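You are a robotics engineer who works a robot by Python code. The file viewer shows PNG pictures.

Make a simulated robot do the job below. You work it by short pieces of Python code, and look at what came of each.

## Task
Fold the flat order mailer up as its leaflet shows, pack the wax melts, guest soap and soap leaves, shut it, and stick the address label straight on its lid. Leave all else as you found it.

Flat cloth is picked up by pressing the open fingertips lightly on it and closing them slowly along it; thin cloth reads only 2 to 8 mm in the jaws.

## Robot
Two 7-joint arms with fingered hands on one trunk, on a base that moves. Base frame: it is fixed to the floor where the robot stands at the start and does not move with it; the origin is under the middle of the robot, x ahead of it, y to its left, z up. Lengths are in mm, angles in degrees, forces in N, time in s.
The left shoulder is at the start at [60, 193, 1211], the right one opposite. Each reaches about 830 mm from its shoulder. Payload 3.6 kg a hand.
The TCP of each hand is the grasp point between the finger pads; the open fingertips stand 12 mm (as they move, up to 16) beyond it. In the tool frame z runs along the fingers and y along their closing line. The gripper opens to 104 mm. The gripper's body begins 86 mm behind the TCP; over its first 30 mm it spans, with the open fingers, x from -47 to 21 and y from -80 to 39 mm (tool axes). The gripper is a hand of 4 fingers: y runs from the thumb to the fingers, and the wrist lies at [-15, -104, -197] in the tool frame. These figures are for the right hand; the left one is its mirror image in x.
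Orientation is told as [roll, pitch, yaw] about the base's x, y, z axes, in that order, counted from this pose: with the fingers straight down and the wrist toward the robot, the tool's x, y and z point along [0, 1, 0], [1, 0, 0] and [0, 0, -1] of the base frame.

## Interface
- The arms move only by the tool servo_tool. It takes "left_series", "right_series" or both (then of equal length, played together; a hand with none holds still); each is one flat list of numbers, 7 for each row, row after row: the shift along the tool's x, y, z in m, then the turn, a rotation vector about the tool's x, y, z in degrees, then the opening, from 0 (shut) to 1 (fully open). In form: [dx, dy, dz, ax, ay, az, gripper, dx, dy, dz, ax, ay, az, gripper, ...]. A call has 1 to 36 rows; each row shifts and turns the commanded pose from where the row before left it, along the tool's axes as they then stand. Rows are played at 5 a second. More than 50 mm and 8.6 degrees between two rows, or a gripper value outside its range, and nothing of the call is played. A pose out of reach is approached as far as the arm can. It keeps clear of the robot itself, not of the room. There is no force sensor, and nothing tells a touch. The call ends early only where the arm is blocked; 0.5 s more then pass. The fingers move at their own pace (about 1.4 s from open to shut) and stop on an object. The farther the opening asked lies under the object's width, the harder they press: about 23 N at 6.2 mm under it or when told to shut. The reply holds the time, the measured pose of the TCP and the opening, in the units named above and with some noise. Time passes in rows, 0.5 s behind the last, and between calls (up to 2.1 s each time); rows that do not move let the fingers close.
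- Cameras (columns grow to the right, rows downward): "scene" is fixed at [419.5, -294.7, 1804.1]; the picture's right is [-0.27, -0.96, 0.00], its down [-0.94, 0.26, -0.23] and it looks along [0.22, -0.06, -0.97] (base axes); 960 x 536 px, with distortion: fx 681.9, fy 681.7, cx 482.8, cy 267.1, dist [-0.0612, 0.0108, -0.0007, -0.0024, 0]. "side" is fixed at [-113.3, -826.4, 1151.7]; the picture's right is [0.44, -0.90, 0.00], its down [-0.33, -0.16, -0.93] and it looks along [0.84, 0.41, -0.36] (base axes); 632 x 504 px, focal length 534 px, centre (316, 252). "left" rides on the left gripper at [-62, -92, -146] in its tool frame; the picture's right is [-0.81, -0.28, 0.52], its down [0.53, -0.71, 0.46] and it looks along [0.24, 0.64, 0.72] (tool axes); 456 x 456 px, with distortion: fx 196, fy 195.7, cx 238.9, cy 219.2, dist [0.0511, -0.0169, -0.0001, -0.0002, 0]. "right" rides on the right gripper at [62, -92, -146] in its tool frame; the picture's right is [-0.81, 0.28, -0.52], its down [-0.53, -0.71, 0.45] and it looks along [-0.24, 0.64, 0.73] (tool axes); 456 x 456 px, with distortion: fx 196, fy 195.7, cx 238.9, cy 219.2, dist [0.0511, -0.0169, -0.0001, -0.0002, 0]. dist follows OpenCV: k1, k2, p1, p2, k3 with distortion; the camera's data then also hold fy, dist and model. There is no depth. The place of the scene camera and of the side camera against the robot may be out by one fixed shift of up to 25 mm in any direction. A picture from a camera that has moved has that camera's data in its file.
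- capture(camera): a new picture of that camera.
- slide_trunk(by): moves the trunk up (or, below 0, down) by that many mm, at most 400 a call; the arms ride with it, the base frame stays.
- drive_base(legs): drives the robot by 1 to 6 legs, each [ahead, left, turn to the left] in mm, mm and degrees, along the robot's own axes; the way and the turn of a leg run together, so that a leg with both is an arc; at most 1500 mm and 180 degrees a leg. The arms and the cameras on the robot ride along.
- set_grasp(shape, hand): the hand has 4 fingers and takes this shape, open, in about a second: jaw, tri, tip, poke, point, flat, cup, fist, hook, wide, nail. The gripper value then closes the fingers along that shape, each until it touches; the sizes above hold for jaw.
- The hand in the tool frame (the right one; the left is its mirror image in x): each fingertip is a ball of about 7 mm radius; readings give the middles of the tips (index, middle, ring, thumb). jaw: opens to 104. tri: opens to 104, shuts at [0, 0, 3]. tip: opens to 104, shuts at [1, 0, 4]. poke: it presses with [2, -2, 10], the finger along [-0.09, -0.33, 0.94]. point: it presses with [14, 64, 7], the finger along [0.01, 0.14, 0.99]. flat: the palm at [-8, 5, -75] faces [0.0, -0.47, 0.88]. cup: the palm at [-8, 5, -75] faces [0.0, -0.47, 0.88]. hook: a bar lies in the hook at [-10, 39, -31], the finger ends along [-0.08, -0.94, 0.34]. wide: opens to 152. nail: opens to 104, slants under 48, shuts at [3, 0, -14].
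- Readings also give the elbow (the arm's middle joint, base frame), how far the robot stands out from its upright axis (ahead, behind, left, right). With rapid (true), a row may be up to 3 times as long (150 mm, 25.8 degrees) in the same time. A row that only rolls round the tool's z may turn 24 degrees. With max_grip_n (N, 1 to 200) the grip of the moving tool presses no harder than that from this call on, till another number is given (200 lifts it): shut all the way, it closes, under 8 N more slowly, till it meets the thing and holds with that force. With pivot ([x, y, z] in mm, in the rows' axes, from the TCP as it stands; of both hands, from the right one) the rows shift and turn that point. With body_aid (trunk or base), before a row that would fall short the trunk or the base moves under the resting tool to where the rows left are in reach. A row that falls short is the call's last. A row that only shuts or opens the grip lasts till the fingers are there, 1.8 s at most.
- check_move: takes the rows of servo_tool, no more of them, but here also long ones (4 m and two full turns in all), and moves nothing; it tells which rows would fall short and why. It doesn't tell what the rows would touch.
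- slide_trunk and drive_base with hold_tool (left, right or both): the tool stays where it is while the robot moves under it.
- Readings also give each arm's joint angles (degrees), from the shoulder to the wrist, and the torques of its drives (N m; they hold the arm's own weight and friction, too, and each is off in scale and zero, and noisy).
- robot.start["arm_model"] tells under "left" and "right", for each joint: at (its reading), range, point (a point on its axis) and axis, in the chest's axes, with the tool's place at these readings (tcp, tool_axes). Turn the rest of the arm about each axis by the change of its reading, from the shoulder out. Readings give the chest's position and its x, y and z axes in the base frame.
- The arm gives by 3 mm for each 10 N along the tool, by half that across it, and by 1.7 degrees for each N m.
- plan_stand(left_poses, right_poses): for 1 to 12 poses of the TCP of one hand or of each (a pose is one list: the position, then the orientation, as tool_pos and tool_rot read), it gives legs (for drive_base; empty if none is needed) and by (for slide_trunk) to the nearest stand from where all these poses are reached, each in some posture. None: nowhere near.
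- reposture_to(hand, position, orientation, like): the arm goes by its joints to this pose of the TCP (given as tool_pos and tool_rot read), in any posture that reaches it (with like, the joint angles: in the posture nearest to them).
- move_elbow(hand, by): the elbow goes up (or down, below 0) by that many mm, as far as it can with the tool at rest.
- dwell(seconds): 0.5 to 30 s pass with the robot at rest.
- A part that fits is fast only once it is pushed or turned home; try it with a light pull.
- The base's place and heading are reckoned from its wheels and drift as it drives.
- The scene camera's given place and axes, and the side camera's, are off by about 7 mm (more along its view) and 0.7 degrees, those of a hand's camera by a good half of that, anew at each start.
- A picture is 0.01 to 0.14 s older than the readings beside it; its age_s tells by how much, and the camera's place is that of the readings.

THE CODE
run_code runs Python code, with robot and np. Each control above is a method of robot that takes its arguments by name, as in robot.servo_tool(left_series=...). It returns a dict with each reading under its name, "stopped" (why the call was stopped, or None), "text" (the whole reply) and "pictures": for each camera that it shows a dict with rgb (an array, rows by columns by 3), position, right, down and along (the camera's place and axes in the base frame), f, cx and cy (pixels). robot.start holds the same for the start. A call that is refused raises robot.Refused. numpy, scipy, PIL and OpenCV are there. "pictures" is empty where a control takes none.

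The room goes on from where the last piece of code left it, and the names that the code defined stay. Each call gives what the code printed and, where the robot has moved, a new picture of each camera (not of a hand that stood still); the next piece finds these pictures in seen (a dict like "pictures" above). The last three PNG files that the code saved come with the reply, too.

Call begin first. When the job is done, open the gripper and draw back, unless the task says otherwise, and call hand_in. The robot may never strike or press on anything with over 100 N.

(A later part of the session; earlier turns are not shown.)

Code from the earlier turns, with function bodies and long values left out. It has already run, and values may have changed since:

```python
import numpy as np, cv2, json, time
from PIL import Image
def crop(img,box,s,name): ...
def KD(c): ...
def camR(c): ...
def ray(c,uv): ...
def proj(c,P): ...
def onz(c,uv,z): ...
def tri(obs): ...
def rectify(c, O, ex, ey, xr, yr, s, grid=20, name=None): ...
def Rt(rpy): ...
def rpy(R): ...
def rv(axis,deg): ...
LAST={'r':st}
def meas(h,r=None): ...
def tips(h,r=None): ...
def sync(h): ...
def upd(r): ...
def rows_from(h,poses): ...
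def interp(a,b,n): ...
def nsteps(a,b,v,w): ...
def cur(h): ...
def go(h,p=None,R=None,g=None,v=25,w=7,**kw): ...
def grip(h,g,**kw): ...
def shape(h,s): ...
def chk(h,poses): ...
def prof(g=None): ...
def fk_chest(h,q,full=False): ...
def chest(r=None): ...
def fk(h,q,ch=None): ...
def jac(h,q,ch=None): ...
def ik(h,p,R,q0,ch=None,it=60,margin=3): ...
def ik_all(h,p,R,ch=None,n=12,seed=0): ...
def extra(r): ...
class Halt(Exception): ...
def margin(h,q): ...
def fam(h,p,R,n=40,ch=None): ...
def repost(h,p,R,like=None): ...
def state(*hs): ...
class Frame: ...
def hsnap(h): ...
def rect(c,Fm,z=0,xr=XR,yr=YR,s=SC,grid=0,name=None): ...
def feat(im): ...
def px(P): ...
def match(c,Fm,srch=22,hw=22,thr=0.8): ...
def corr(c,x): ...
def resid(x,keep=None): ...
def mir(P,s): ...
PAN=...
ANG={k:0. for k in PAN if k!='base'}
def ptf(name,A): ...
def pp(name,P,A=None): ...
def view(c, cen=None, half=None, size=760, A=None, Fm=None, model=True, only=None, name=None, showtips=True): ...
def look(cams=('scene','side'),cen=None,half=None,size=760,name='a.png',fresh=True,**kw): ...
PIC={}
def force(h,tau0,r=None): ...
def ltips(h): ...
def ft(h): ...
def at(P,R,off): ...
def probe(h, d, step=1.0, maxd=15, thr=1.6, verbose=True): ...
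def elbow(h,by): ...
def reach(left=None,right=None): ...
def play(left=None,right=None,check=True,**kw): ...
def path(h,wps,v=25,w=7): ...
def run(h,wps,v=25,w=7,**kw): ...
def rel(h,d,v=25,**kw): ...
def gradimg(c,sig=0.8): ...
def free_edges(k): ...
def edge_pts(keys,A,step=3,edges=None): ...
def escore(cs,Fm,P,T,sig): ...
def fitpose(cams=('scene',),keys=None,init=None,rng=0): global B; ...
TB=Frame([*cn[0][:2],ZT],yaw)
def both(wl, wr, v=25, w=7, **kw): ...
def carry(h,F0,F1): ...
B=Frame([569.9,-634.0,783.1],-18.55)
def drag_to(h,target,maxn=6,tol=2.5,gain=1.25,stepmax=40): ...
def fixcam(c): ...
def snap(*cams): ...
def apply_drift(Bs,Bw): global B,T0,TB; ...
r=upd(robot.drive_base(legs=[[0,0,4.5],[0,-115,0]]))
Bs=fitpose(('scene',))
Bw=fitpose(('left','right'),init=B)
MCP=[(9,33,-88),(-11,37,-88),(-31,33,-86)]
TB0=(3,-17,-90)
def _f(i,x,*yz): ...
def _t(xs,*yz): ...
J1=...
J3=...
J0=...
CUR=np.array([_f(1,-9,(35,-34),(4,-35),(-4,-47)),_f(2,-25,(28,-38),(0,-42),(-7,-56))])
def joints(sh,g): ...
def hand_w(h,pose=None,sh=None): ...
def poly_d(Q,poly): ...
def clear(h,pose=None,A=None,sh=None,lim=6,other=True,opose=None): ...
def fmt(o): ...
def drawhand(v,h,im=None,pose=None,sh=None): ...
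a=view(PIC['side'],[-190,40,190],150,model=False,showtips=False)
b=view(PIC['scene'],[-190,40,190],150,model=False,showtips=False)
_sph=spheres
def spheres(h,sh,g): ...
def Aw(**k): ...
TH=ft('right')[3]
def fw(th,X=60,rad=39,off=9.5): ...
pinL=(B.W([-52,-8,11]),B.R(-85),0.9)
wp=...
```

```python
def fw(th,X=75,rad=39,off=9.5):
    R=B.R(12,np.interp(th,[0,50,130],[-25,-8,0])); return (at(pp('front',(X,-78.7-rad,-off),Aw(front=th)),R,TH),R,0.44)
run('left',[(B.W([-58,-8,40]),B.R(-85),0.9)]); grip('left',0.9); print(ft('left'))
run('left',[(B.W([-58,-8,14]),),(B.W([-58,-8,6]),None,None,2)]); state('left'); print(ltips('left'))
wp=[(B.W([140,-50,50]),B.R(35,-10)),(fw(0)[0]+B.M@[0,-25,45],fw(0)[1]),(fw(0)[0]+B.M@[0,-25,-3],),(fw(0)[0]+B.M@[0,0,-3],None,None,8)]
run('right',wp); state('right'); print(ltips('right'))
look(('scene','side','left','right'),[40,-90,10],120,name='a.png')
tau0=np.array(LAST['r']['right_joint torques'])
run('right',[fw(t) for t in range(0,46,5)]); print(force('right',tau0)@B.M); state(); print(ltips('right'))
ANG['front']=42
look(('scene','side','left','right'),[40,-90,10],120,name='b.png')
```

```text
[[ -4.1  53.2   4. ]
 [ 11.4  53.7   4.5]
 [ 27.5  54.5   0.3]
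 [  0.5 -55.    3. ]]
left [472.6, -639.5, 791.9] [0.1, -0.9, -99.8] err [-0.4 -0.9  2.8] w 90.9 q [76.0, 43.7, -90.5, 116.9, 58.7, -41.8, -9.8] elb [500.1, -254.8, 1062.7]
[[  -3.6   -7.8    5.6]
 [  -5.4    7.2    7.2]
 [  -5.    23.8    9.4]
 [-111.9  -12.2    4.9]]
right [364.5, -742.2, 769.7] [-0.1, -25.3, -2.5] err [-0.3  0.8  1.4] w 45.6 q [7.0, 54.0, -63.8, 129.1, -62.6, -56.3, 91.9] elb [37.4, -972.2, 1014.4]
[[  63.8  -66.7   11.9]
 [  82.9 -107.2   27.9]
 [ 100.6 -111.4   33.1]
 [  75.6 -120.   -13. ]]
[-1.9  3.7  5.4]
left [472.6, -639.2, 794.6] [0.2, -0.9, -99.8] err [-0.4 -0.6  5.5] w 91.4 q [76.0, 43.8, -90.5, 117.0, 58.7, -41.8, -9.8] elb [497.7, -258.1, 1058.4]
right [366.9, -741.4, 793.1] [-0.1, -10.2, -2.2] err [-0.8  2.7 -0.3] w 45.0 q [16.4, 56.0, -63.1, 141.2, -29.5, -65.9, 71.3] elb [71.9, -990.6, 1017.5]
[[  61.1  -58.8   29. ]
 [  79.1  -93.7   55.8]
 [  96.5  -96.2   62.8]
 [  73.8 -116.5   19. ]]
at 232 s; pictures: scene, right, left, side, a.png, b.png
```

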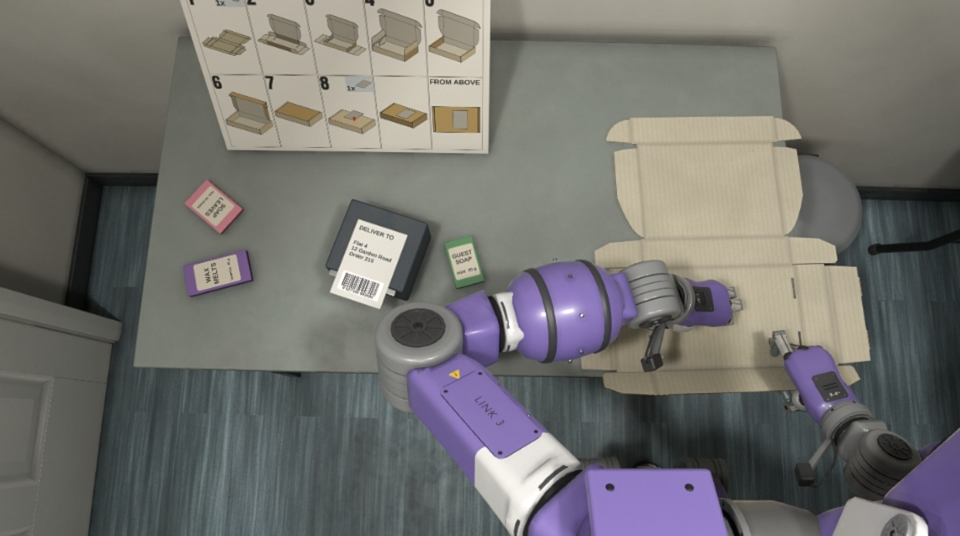

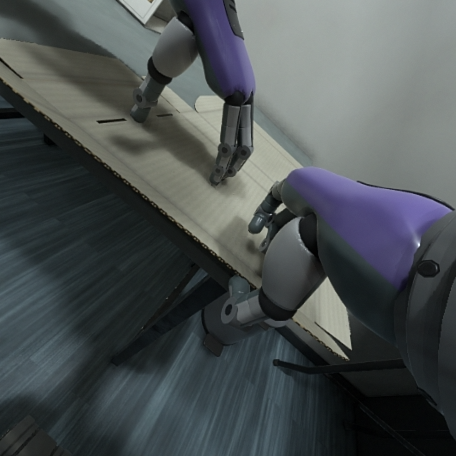

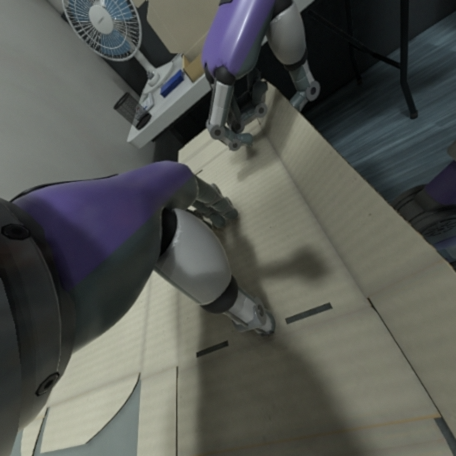

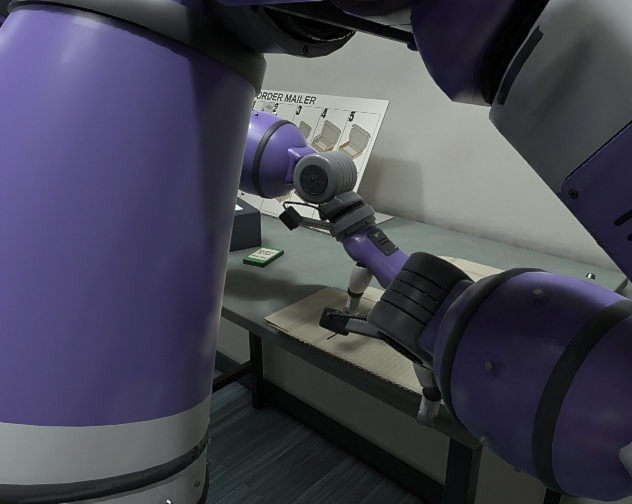

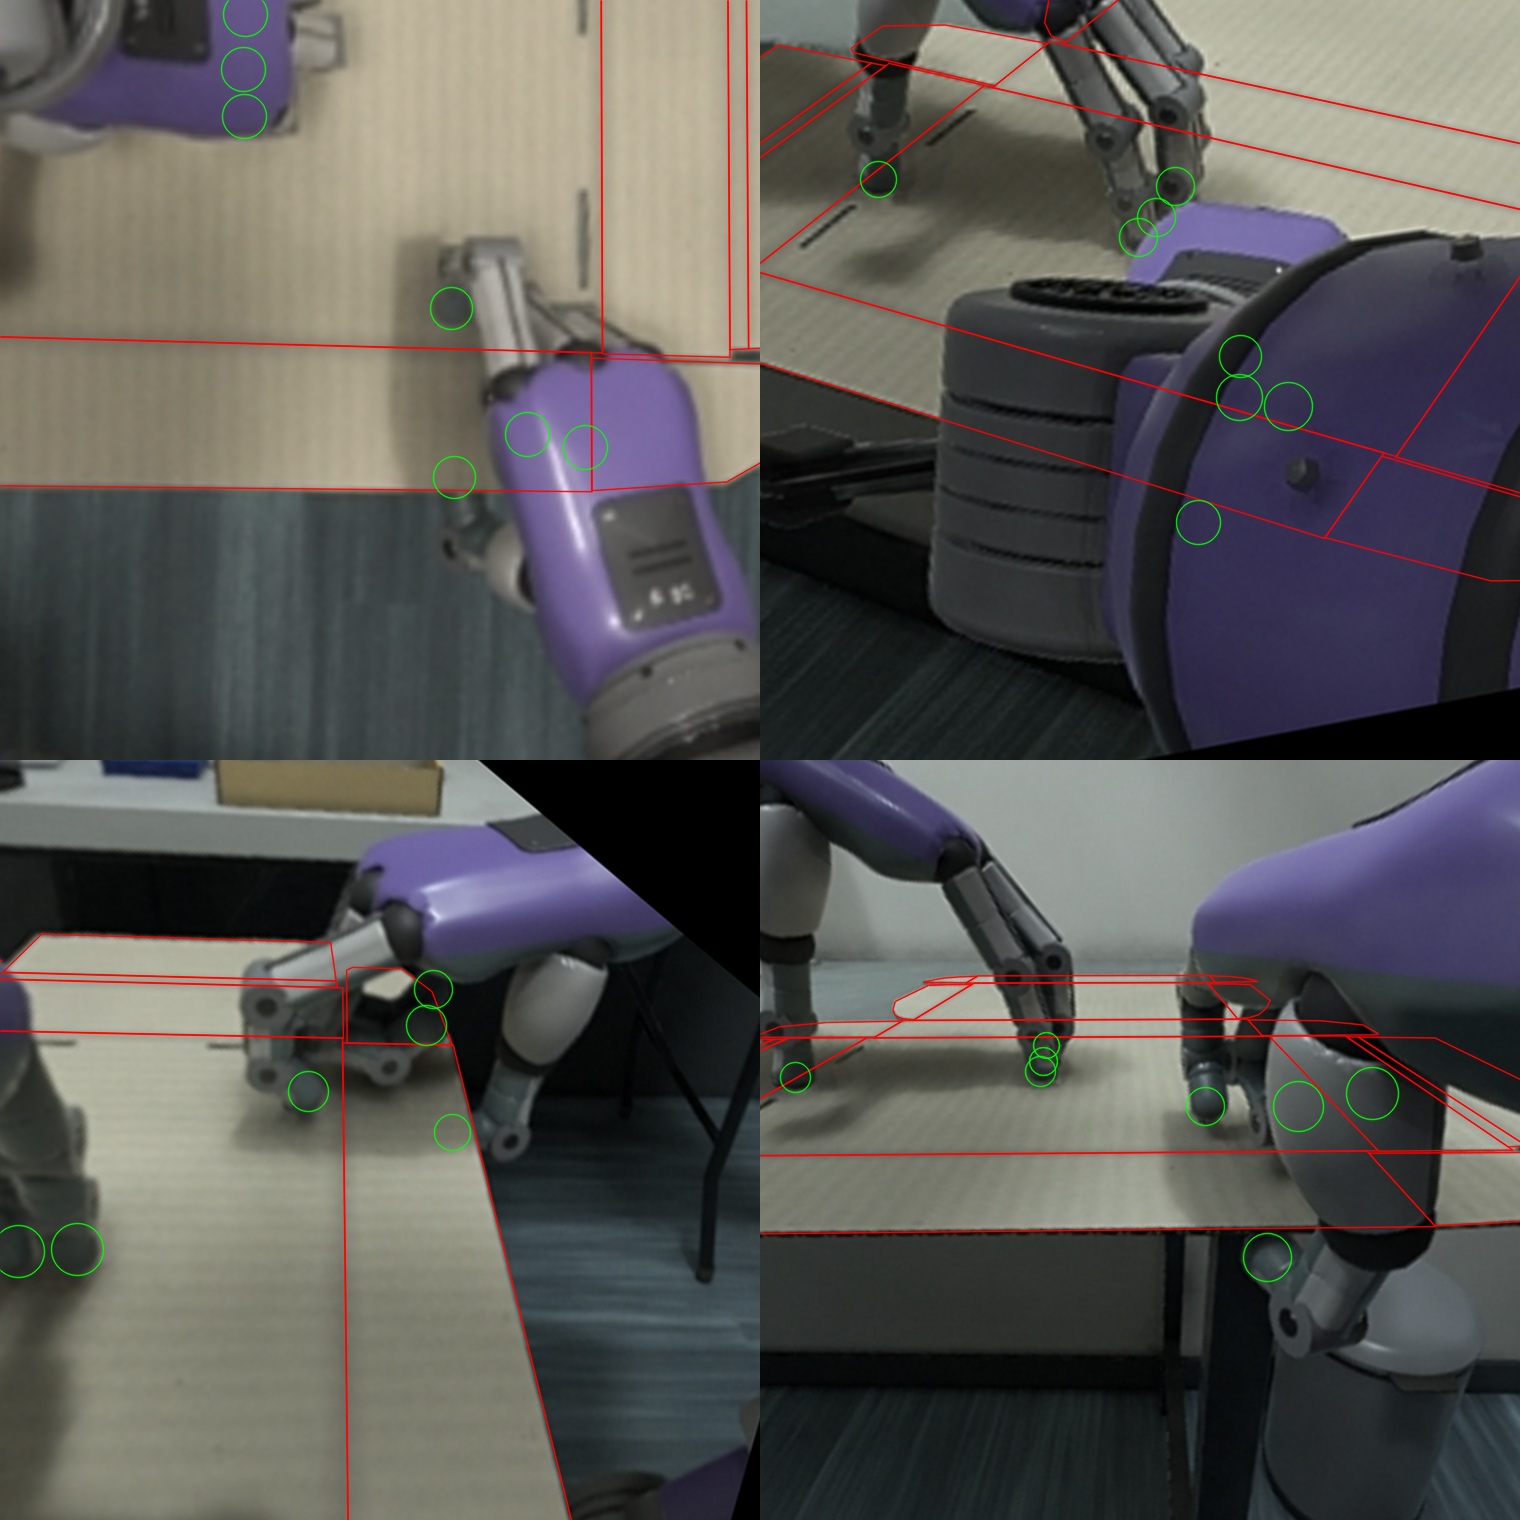

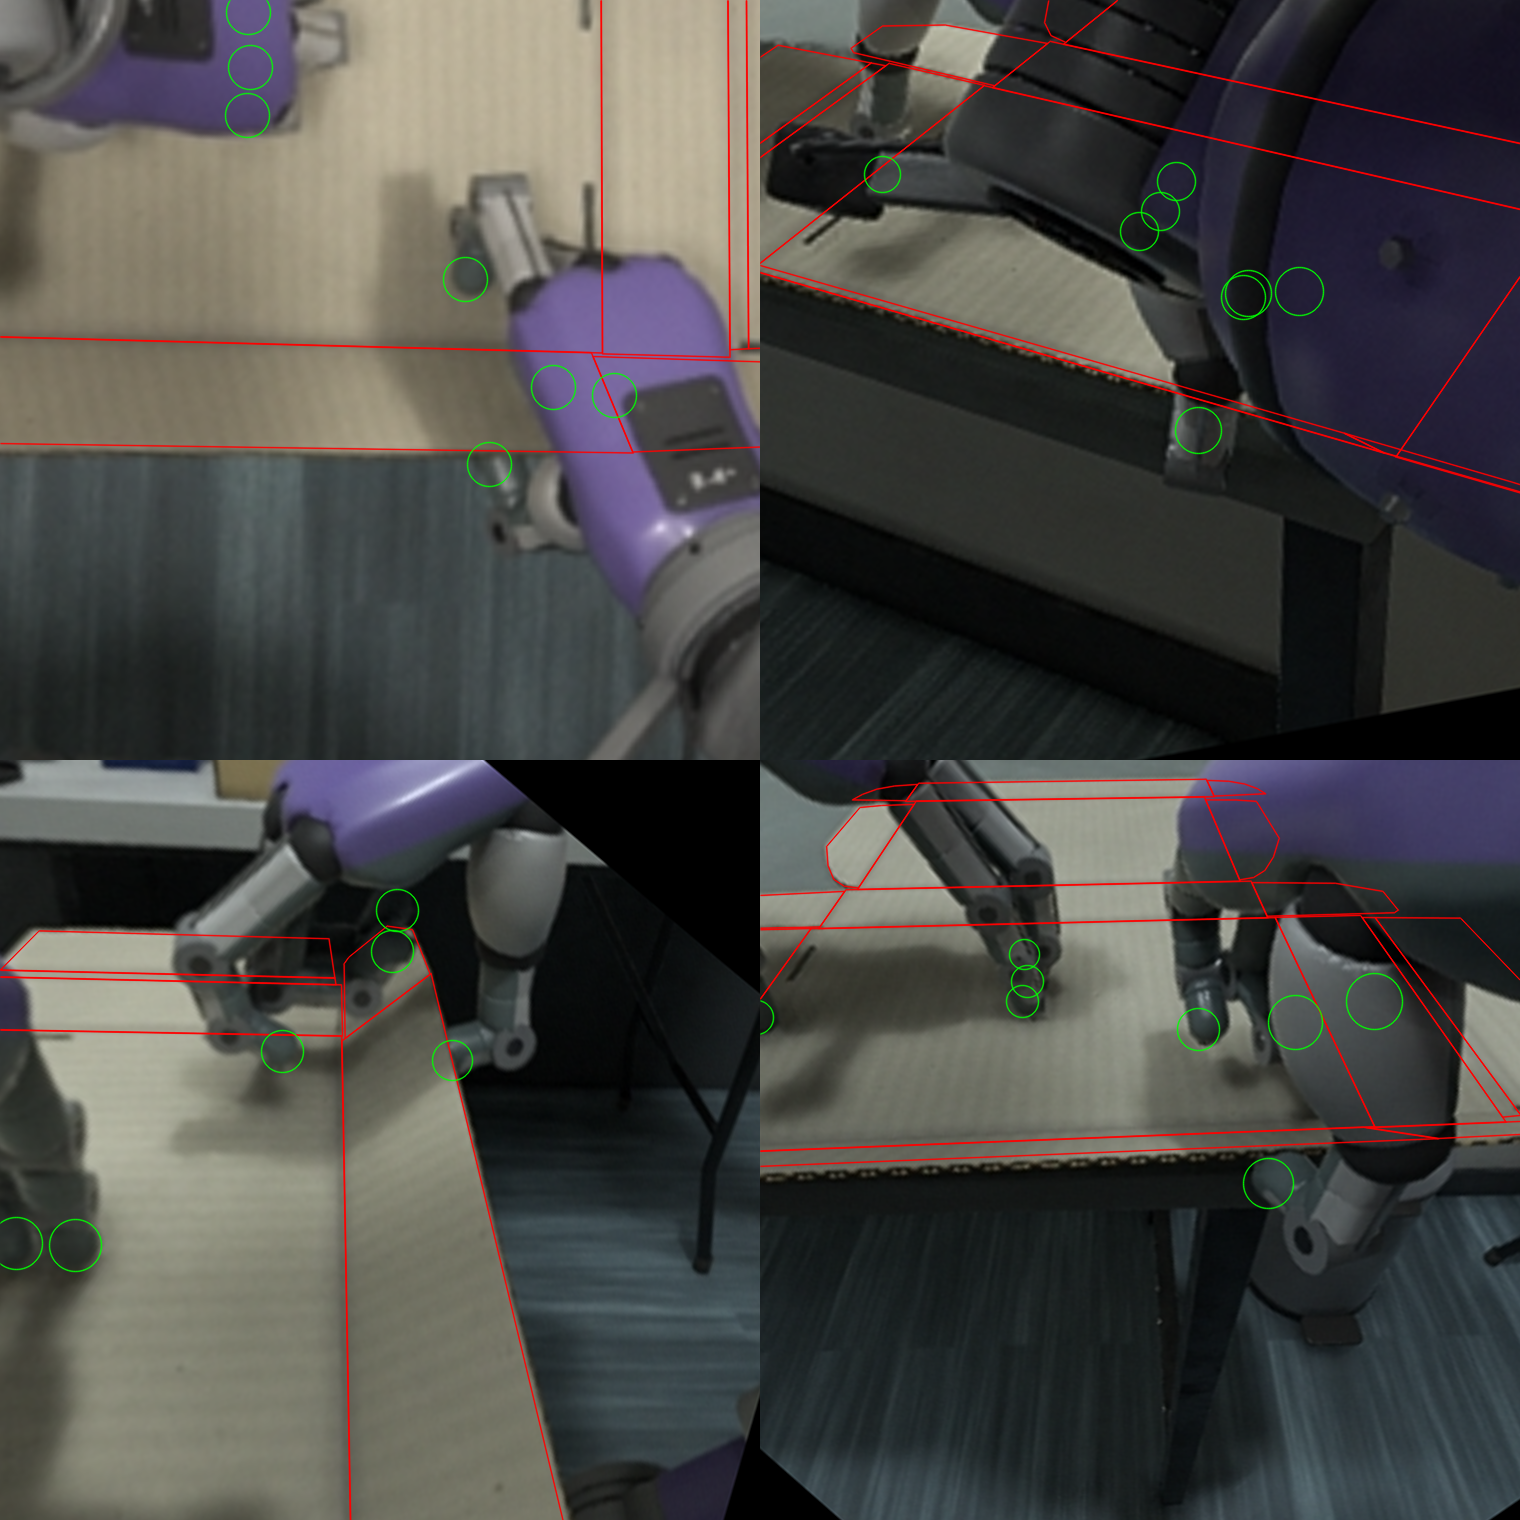

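```python
def fitang(k,cams,lo,hi,keys=None,edges=None,step=1.0,sig=0.8,setit=True,ret=False):
    keys=keys or [k]; xs=np.arange(lo,hi+1e-6,step); res=[]
    pts=[edge_pts(keys,Aw(**{k:a}),edges=edges) for a in xs]
    for n in cams: res.append([escore([PIC[n]],B,P,T,sig) for P,T in pts])
    res=np.array(res); tot=res.sum(0); a=xs[tot.argmax()]
    print(k,'=',a,' by cam:',[(n,float(xs[r.argmax()]),round(float(r.max()),2)) for n,r in zip(cams,res)])
    if setit: ANG[k]=float(a)
    return (xs,res) if ret else a
fitang('front',('scene','left','right','side'),20,60,['front','tfL','tfR'])
run('right',[fw(t) for t in range(40,-1,-5)]); state()
PIC.update(snap('scene','left','right','side'))
fitpose(('scene','left'),[k for k in PAN if k not in('front','tfL','tfR')])
fitang('front',('scene','left','right','side'),0,60,['front','tfL','tfR'])
look(('scene','side','left','right'),[40,-90,10],120,name='b.png',fresh=False)
```

```text
front = 39.0  by cam: [('scene', 39.0, 0.65), ('left', 39.0, 0.53), ('right', 40.0, 0.46), ('side', 38.0, 0.48)]
left [473.7, -639.9, 792.4] [0.2, -0.8, -99.5] err [ 0.7 -1.3  3.3] w 90.9 q [75.9, 43.6, -90.5, 116.8, 58.6, -41.8, -9.7] elb [500.3, -254.0, 1062.0]
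right [365.1, -741.4, 772.7] [0.0, -25.1, -2.3] err [0.3 1.6 1.4] w 45.5 q [6.9, 54.3, -63.6, 130.0, -62.0, -56.3, 91.2] elb [37.4, -977.7, 1013.9]
pose shift [1.  1.6] turn 0.56 score 1.09 Frame([467.4, -698.1, 783.1],-14.00) in T0 [ 93.4 -62.9   0. ]
front = 14.0  by cam: [('scene', 12.0, 0.76), ('left', 15.0, 0.53), ('right', 14.0, 0.63), ('side', 14.0, 0.44)]
at 234 s; pictures: scene, right, side, b.png
```

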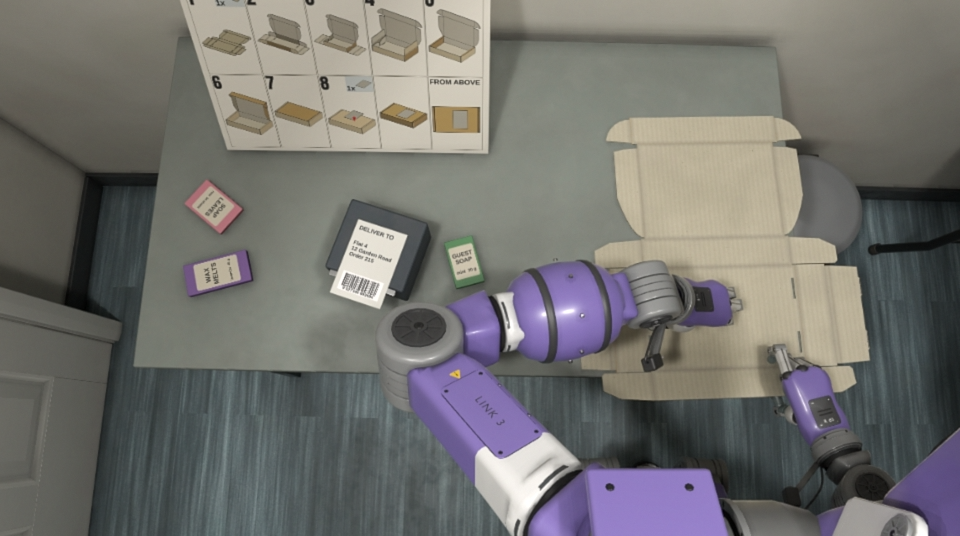

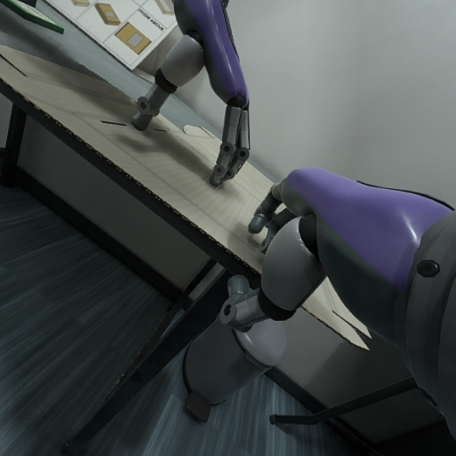

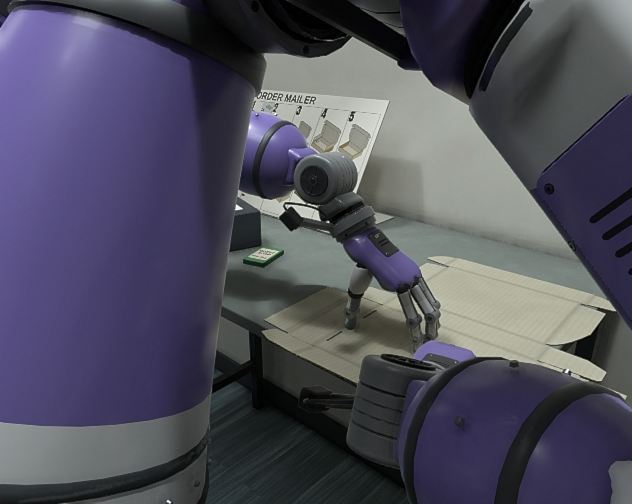

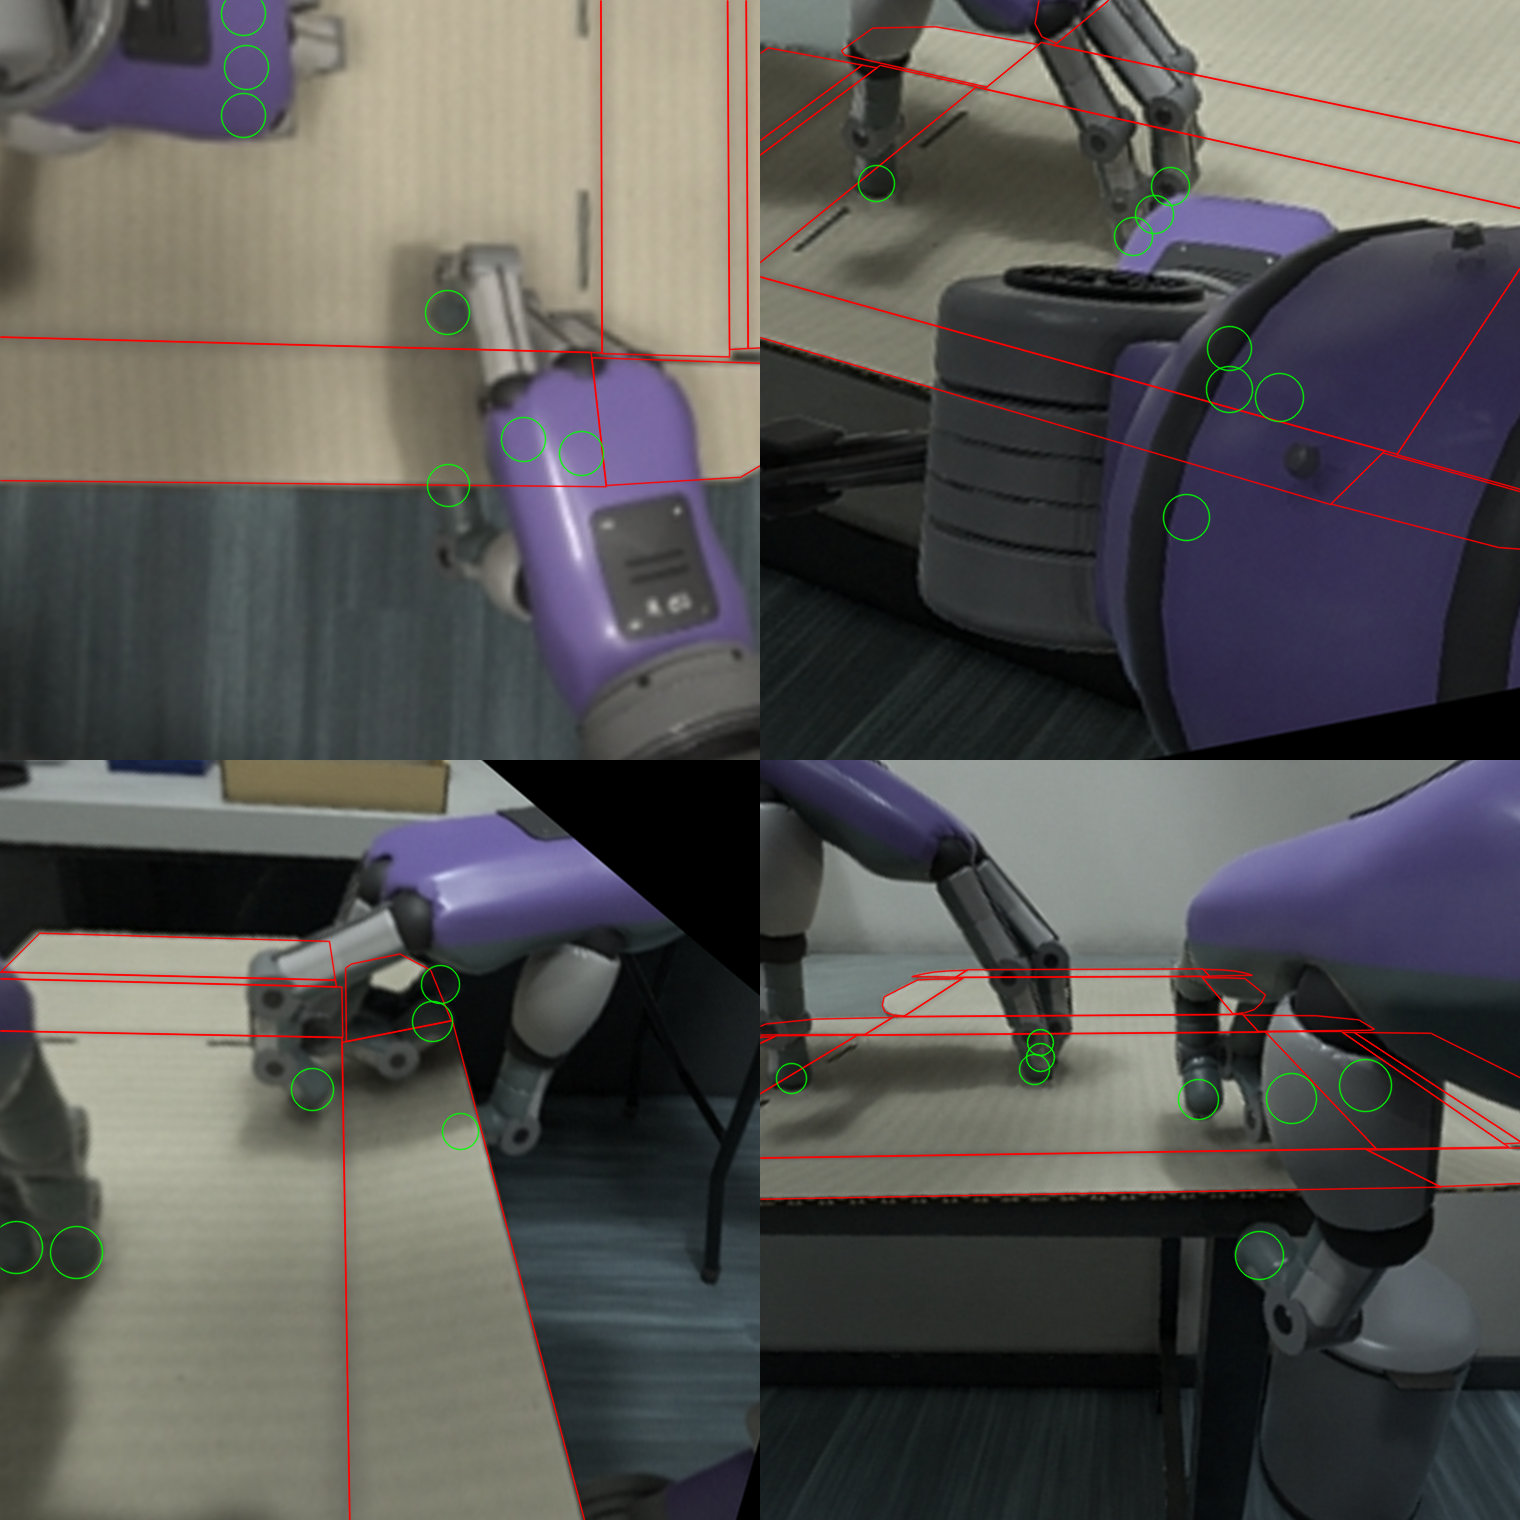

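```python
rel('left',[0,0,-3],v=2); state('left')
FLAT=[k for k in PAN if k not in('front','tfL','tfR')]; FW=['front','tfL','tfR']
run('right',[fw(t,65) for t in range(0,21,10)]); tau0=np.array(LAST['r']['right_joint torques'])
for a,b in((25,60),(65,100)):
    run('right',[fw(t,65) for t in range(a,b+1,5)]); print(force('right',tau0)@B.M); state()
    PIC.update(snap('scene','left','right','side')); fitpose(('scene','left'),FLAT); fitang('front',('scene','left','right'),b-30,b+10,FW)
look(('scene','side','left','right'),[40,-70,10],140,name='a.png',fresh=False)
run('right',[fw(t,65) for t in range(95,44,-10)])
PIC.update(snap('scene','left','right','side')); fitpose(('scene','left'),FLAT); fitang('front',('scene','left','right'),40,100,FW)
look(('scene','side','left','right'),[40,-70,10],140,name='b.png',fresh=False)
```

```text
left [473.8, -639.5, 791.9] [0.3, -1.0, -99.6] err [ 0.8 -0.9  5.8] w 90.9 q [75.8, 43.6, -90.5, 116.7, 58.3, -41.6, -9.7] elb [498.4, -256.7, 1060.2]
[-2.2  7.1  2.1]
left [473.6, -639.5, 791.7] [0.3, -0.9, -99.6] err [ 0.6 -0.9  5.6] w 89.6 q [75.8, 43.5, -90.5, 116.8, 58.3, -41.8, -9.6] elb [497.1, -256.4, 1057.1]
right [376.6, -736.2, 800.5] [-0.1, -7.5, -1.8] err [-1.1  2.1  0.3] w 45.3 q [18.6, 53.3, -60.9, 142.6, -22.0, -69.4, 65.3] elb [83.3, -983.8, 1003.4]
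pose shift [ 0.2 -0.1] turn 0.03 score 1.03 Frame([467.2, -698.3, 783.1],-13.97) in T0 [ 93.6 -63.    0. ]
front = 54.0  by cam: [('scene', 55.0, 0.68), ('left', 54.0, 0.53), ('right', 55.0, 0.43)]
[-1.7 11.4 -0.6]
left [474.0, -639.8, 792.1] [0.3, -1.1, -99.4] err [ 1.  -1.2  6. ] w 91.9 q [75.8, 43.7, -90.4, 116.9, 58.2, -41.6, -9.6] elb [498.1, -253.7, 1058.6]
right [400.1, -744.8, 810.9] [-0.1, -3.2, -1.9] err [-0.9 -0.2  1.7] w 45.9 q [26.8, 51.9, -59.1, 142.7, -8.3, -74.4, 61.0] elb [110.8, -986.0, 1000.9]
pose shift [1.2 0.3] turn 0.18 score 1.00 Frame([467.2, -699.5, 783.1],-13.80) in T0 [ 94.7 -62.5   0. ]
front = 90.0  by cam: [('scene', 92.0, 0.29), ('left', 93.0, 0.38), ('right', 90.0, 0.39)]
pose shift [-1.1 -0.1] turn 0.04 score 1.03 Frame([467.4, -698.5, 783.1],-13.76) in T0 [ 93.7 -62.8   0. ]
front = 56.0  by cam: [('scene', 56.0, 0.66), ('left', 56.0, 0.4), ('right', 56.0, 0.44)]
at 242 s; pictures: scene, right, side, a.png, b.png
```

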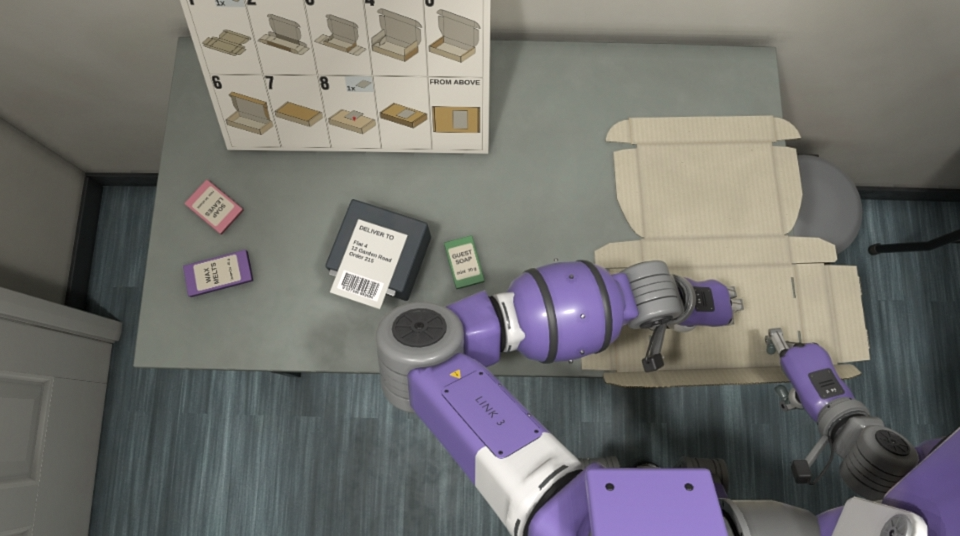

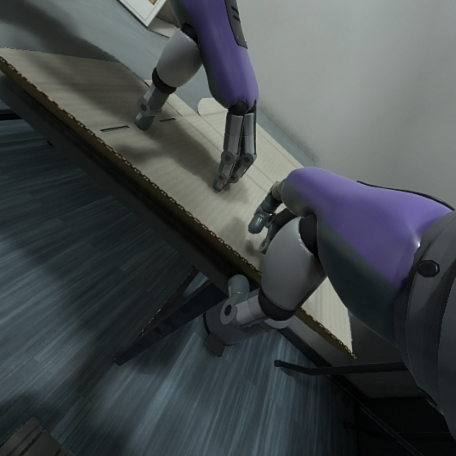

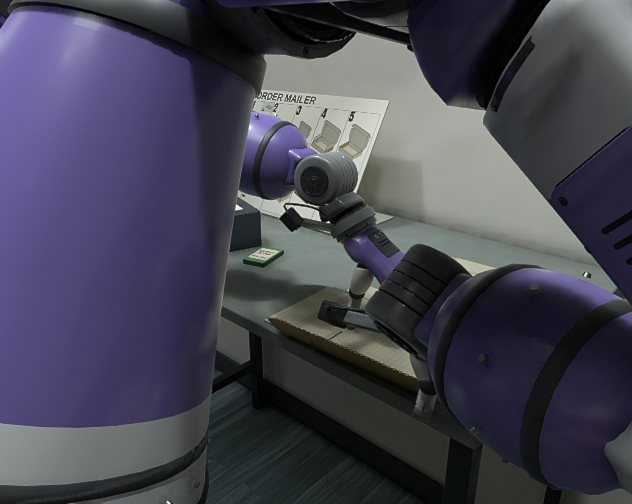

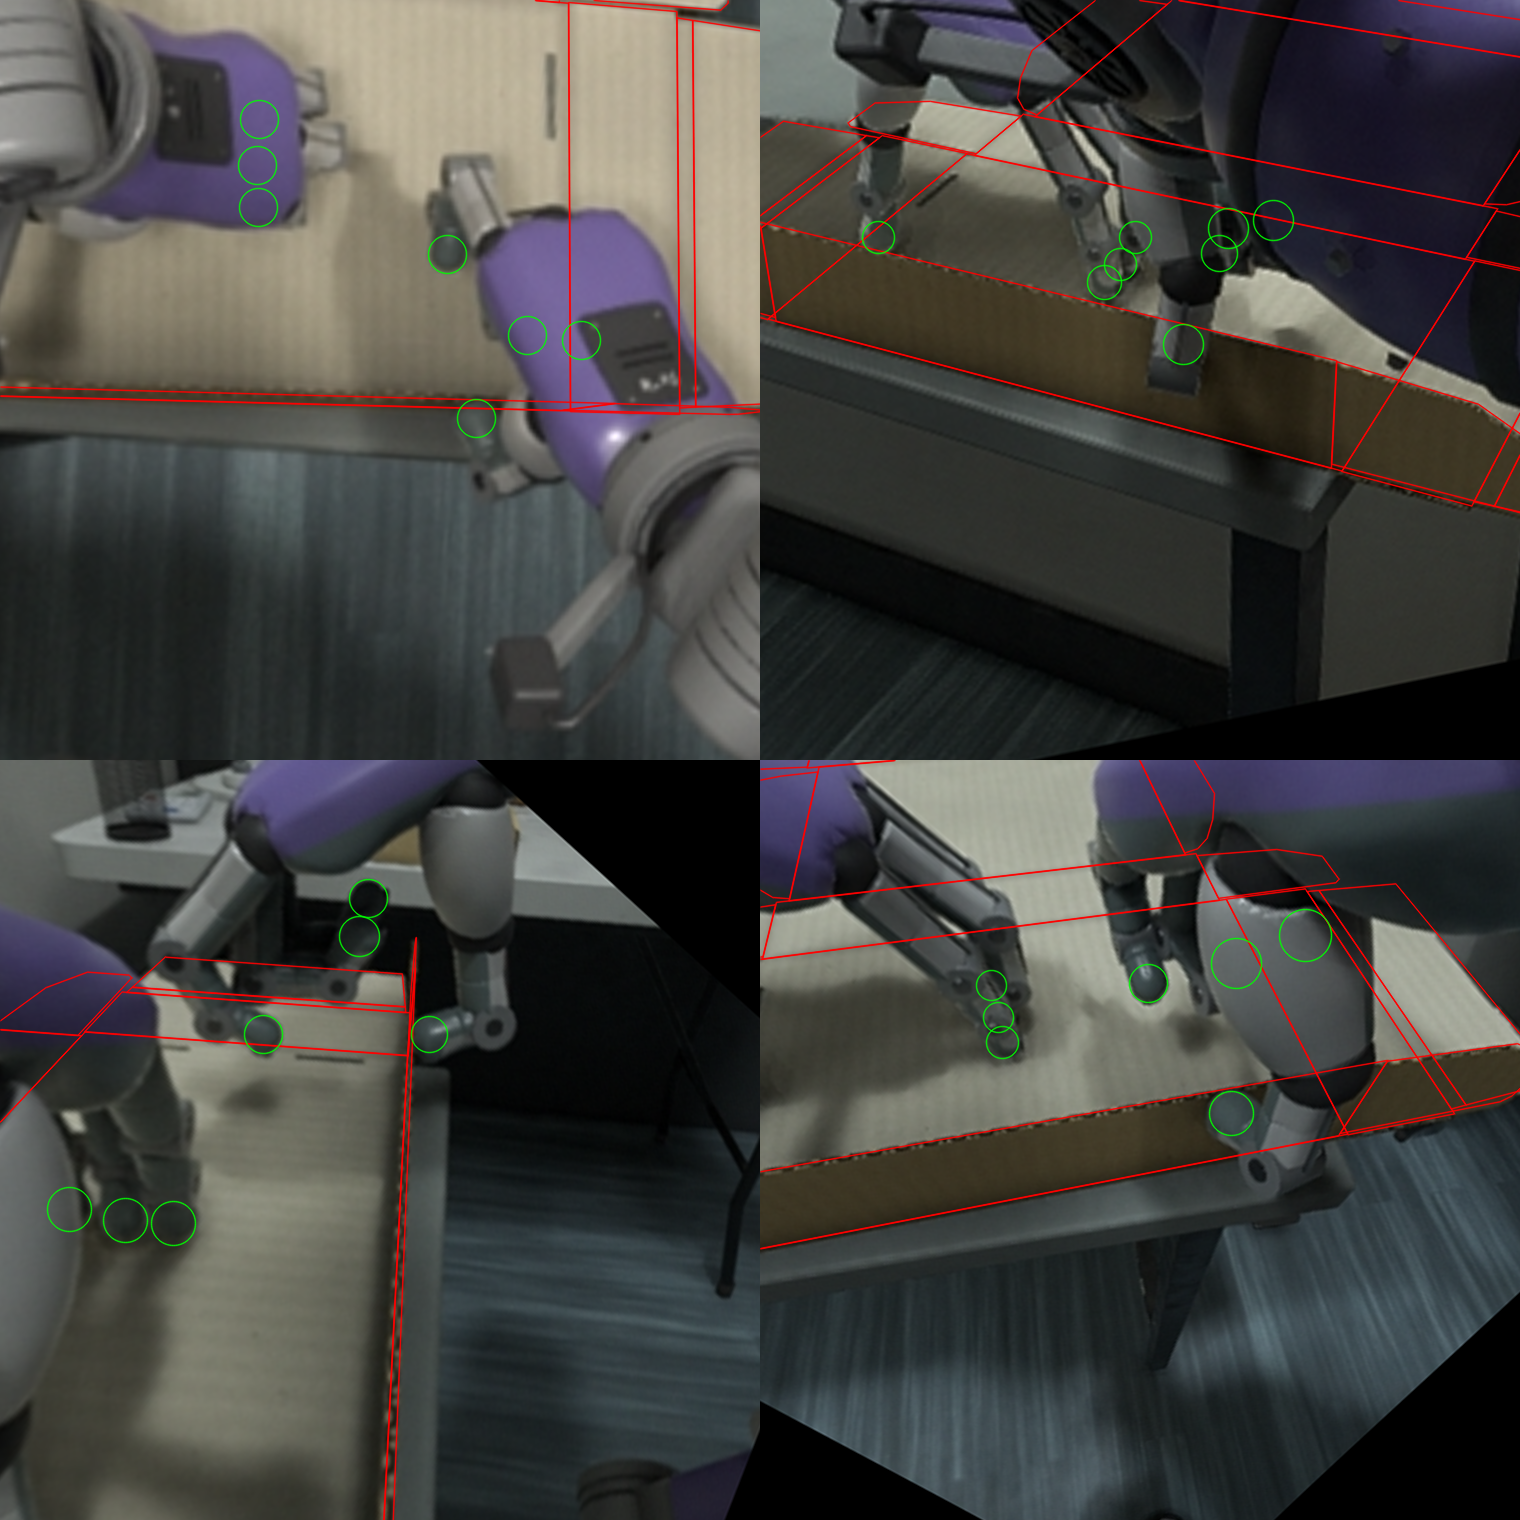

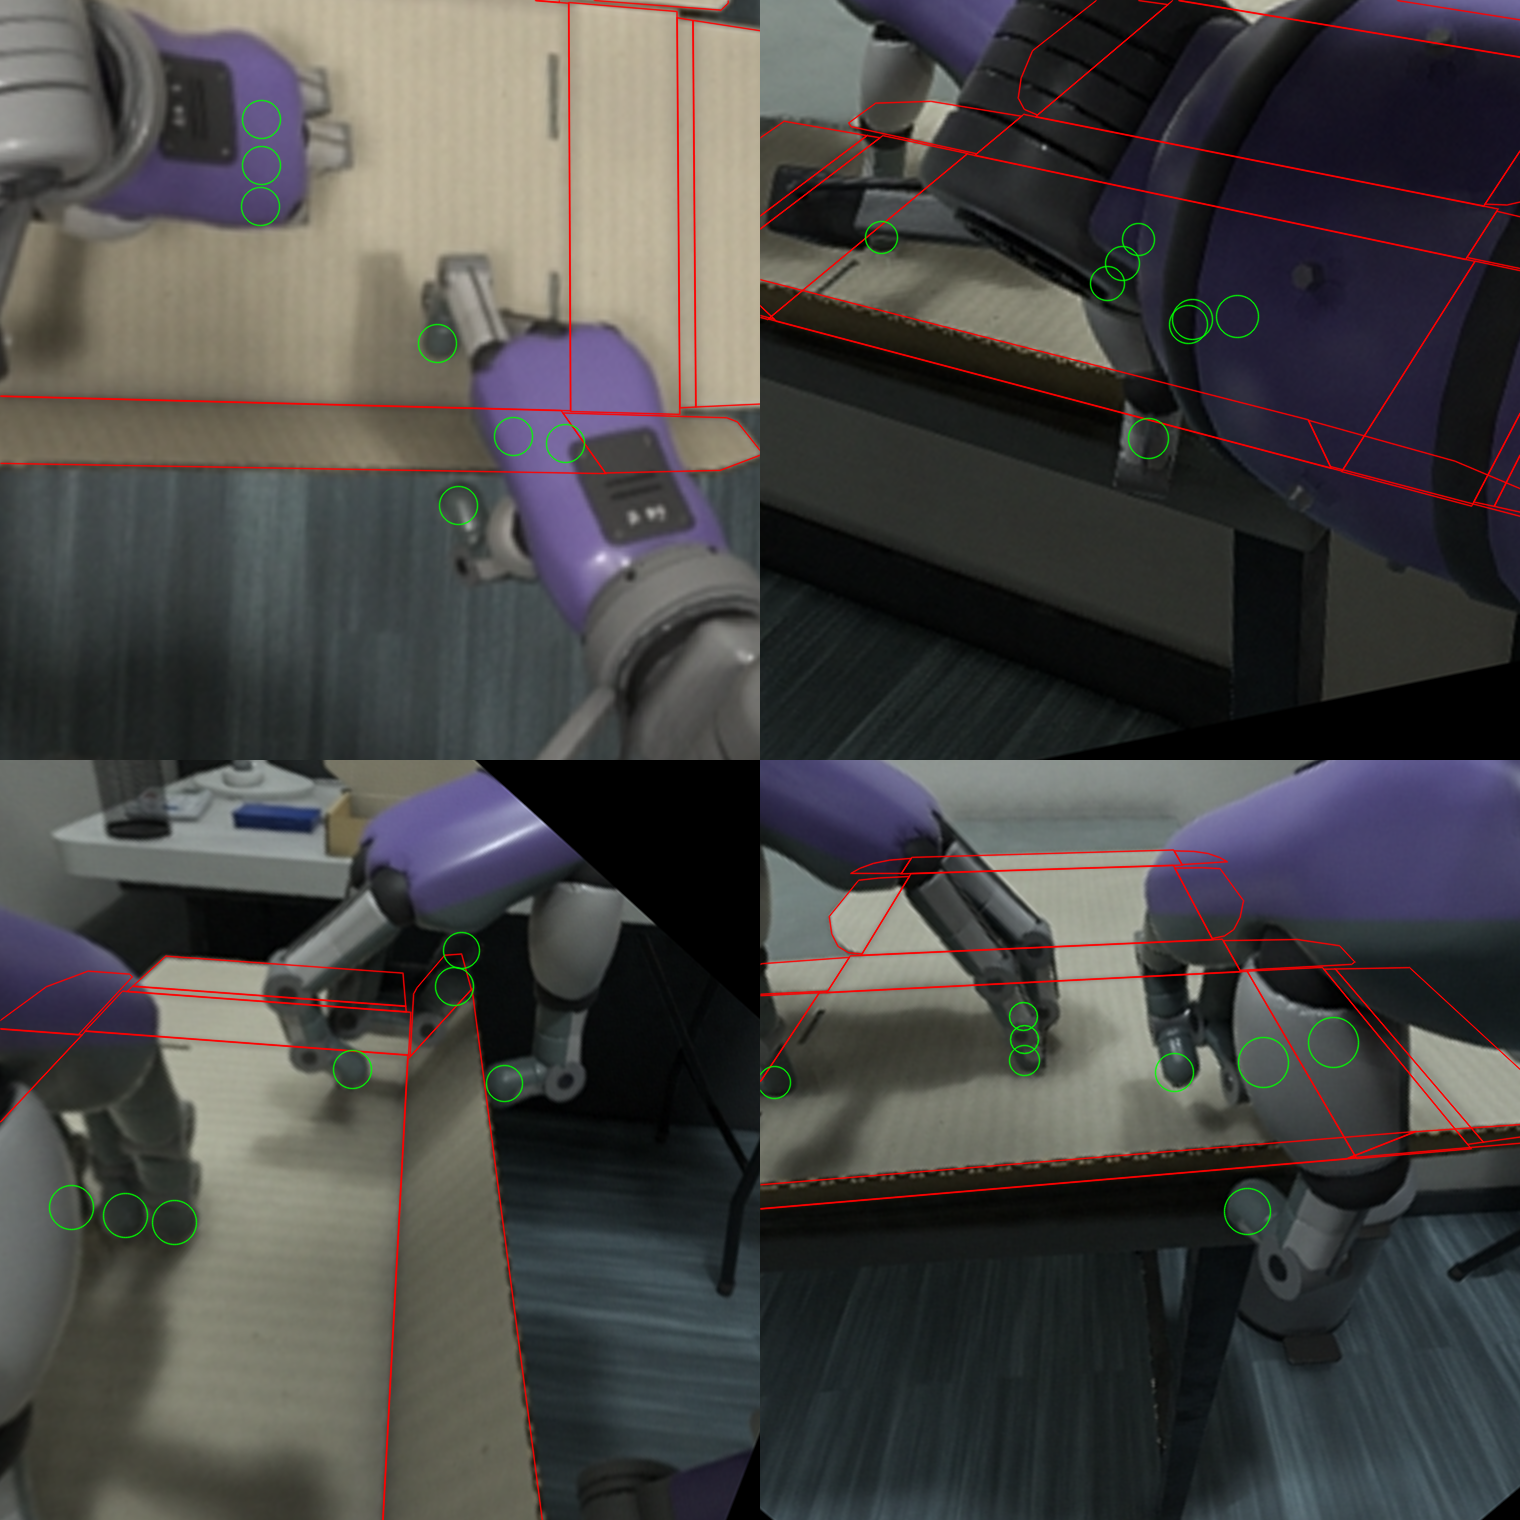

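```python
def fw2(th,X=72):
    return fw(th,X,rad=np.interp(th,[90,140],[39,37]))
print(fmt(clear('right',fw2(140),Aw(front=132))))
run('right',[fw2(t) for t in list(range(50,101,10))+list(range(105,138,4))]); state(); print(force('right',tau0)@B.M)
PIC.update(snap('scene','left','right','side')); fitang('front',('scene','left','right'),100,150,FW)
look(('scene','side','left','right'),[40,-70,10],140,name='a.png',fresh=False)
run('right',[fw2(t) for t in range(130,69,-10)])
PIC.update(snap('scene','left','right','side')); fitpose(('scene','left'),FLAT); fitang('front',('scene','left','right'),60,120,FW)
look(('scene','side','left','right'),[40,-70,10],140,name='b.png',fresh=False)
```

```text
front/thumb.tip:-4.7, front/thumb.2:1.0
left [474.2, -639.9, 791.9] [0.4, -1.1, -99.4] err [ 1.2 -1.3  5.8] w 90.7 q [75.8, 43.7, -90.3, 116.9, 58.1, -41.6, -9.5] elb [498.1, -254.6, 1059.6]
right [419.8, -756.1, 801.7] [-0.1, -0.2, -1.6] err [-1.8  1.2  1.7] w 45.2 q [31.7, 51.2, -57.4, 138.5, 0.7, -73.7, 58.3] elb [130.6, -988.1, 999.7]
[-1.6 14.6 -2.6]
front = 131.0  by cam: [('scene', 130.0, 0.39), ('left', 132.0, 0.52), ('right', 131.0, 0.33)]
pose shift [0.2 0.2] turn 0.01 score 1.01 Frame([467.6, -698.7, 783.1],-13.75) in T0 [ 93.9 -62.5   0. ]
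front = 87.0  by cam: [('scene', 89.0, 0.32), ('left', 87.0, 0.26), ('right', 87.0, 0.36)]
at 248 s; pictures: scene, right, side, a.png, b.png
```

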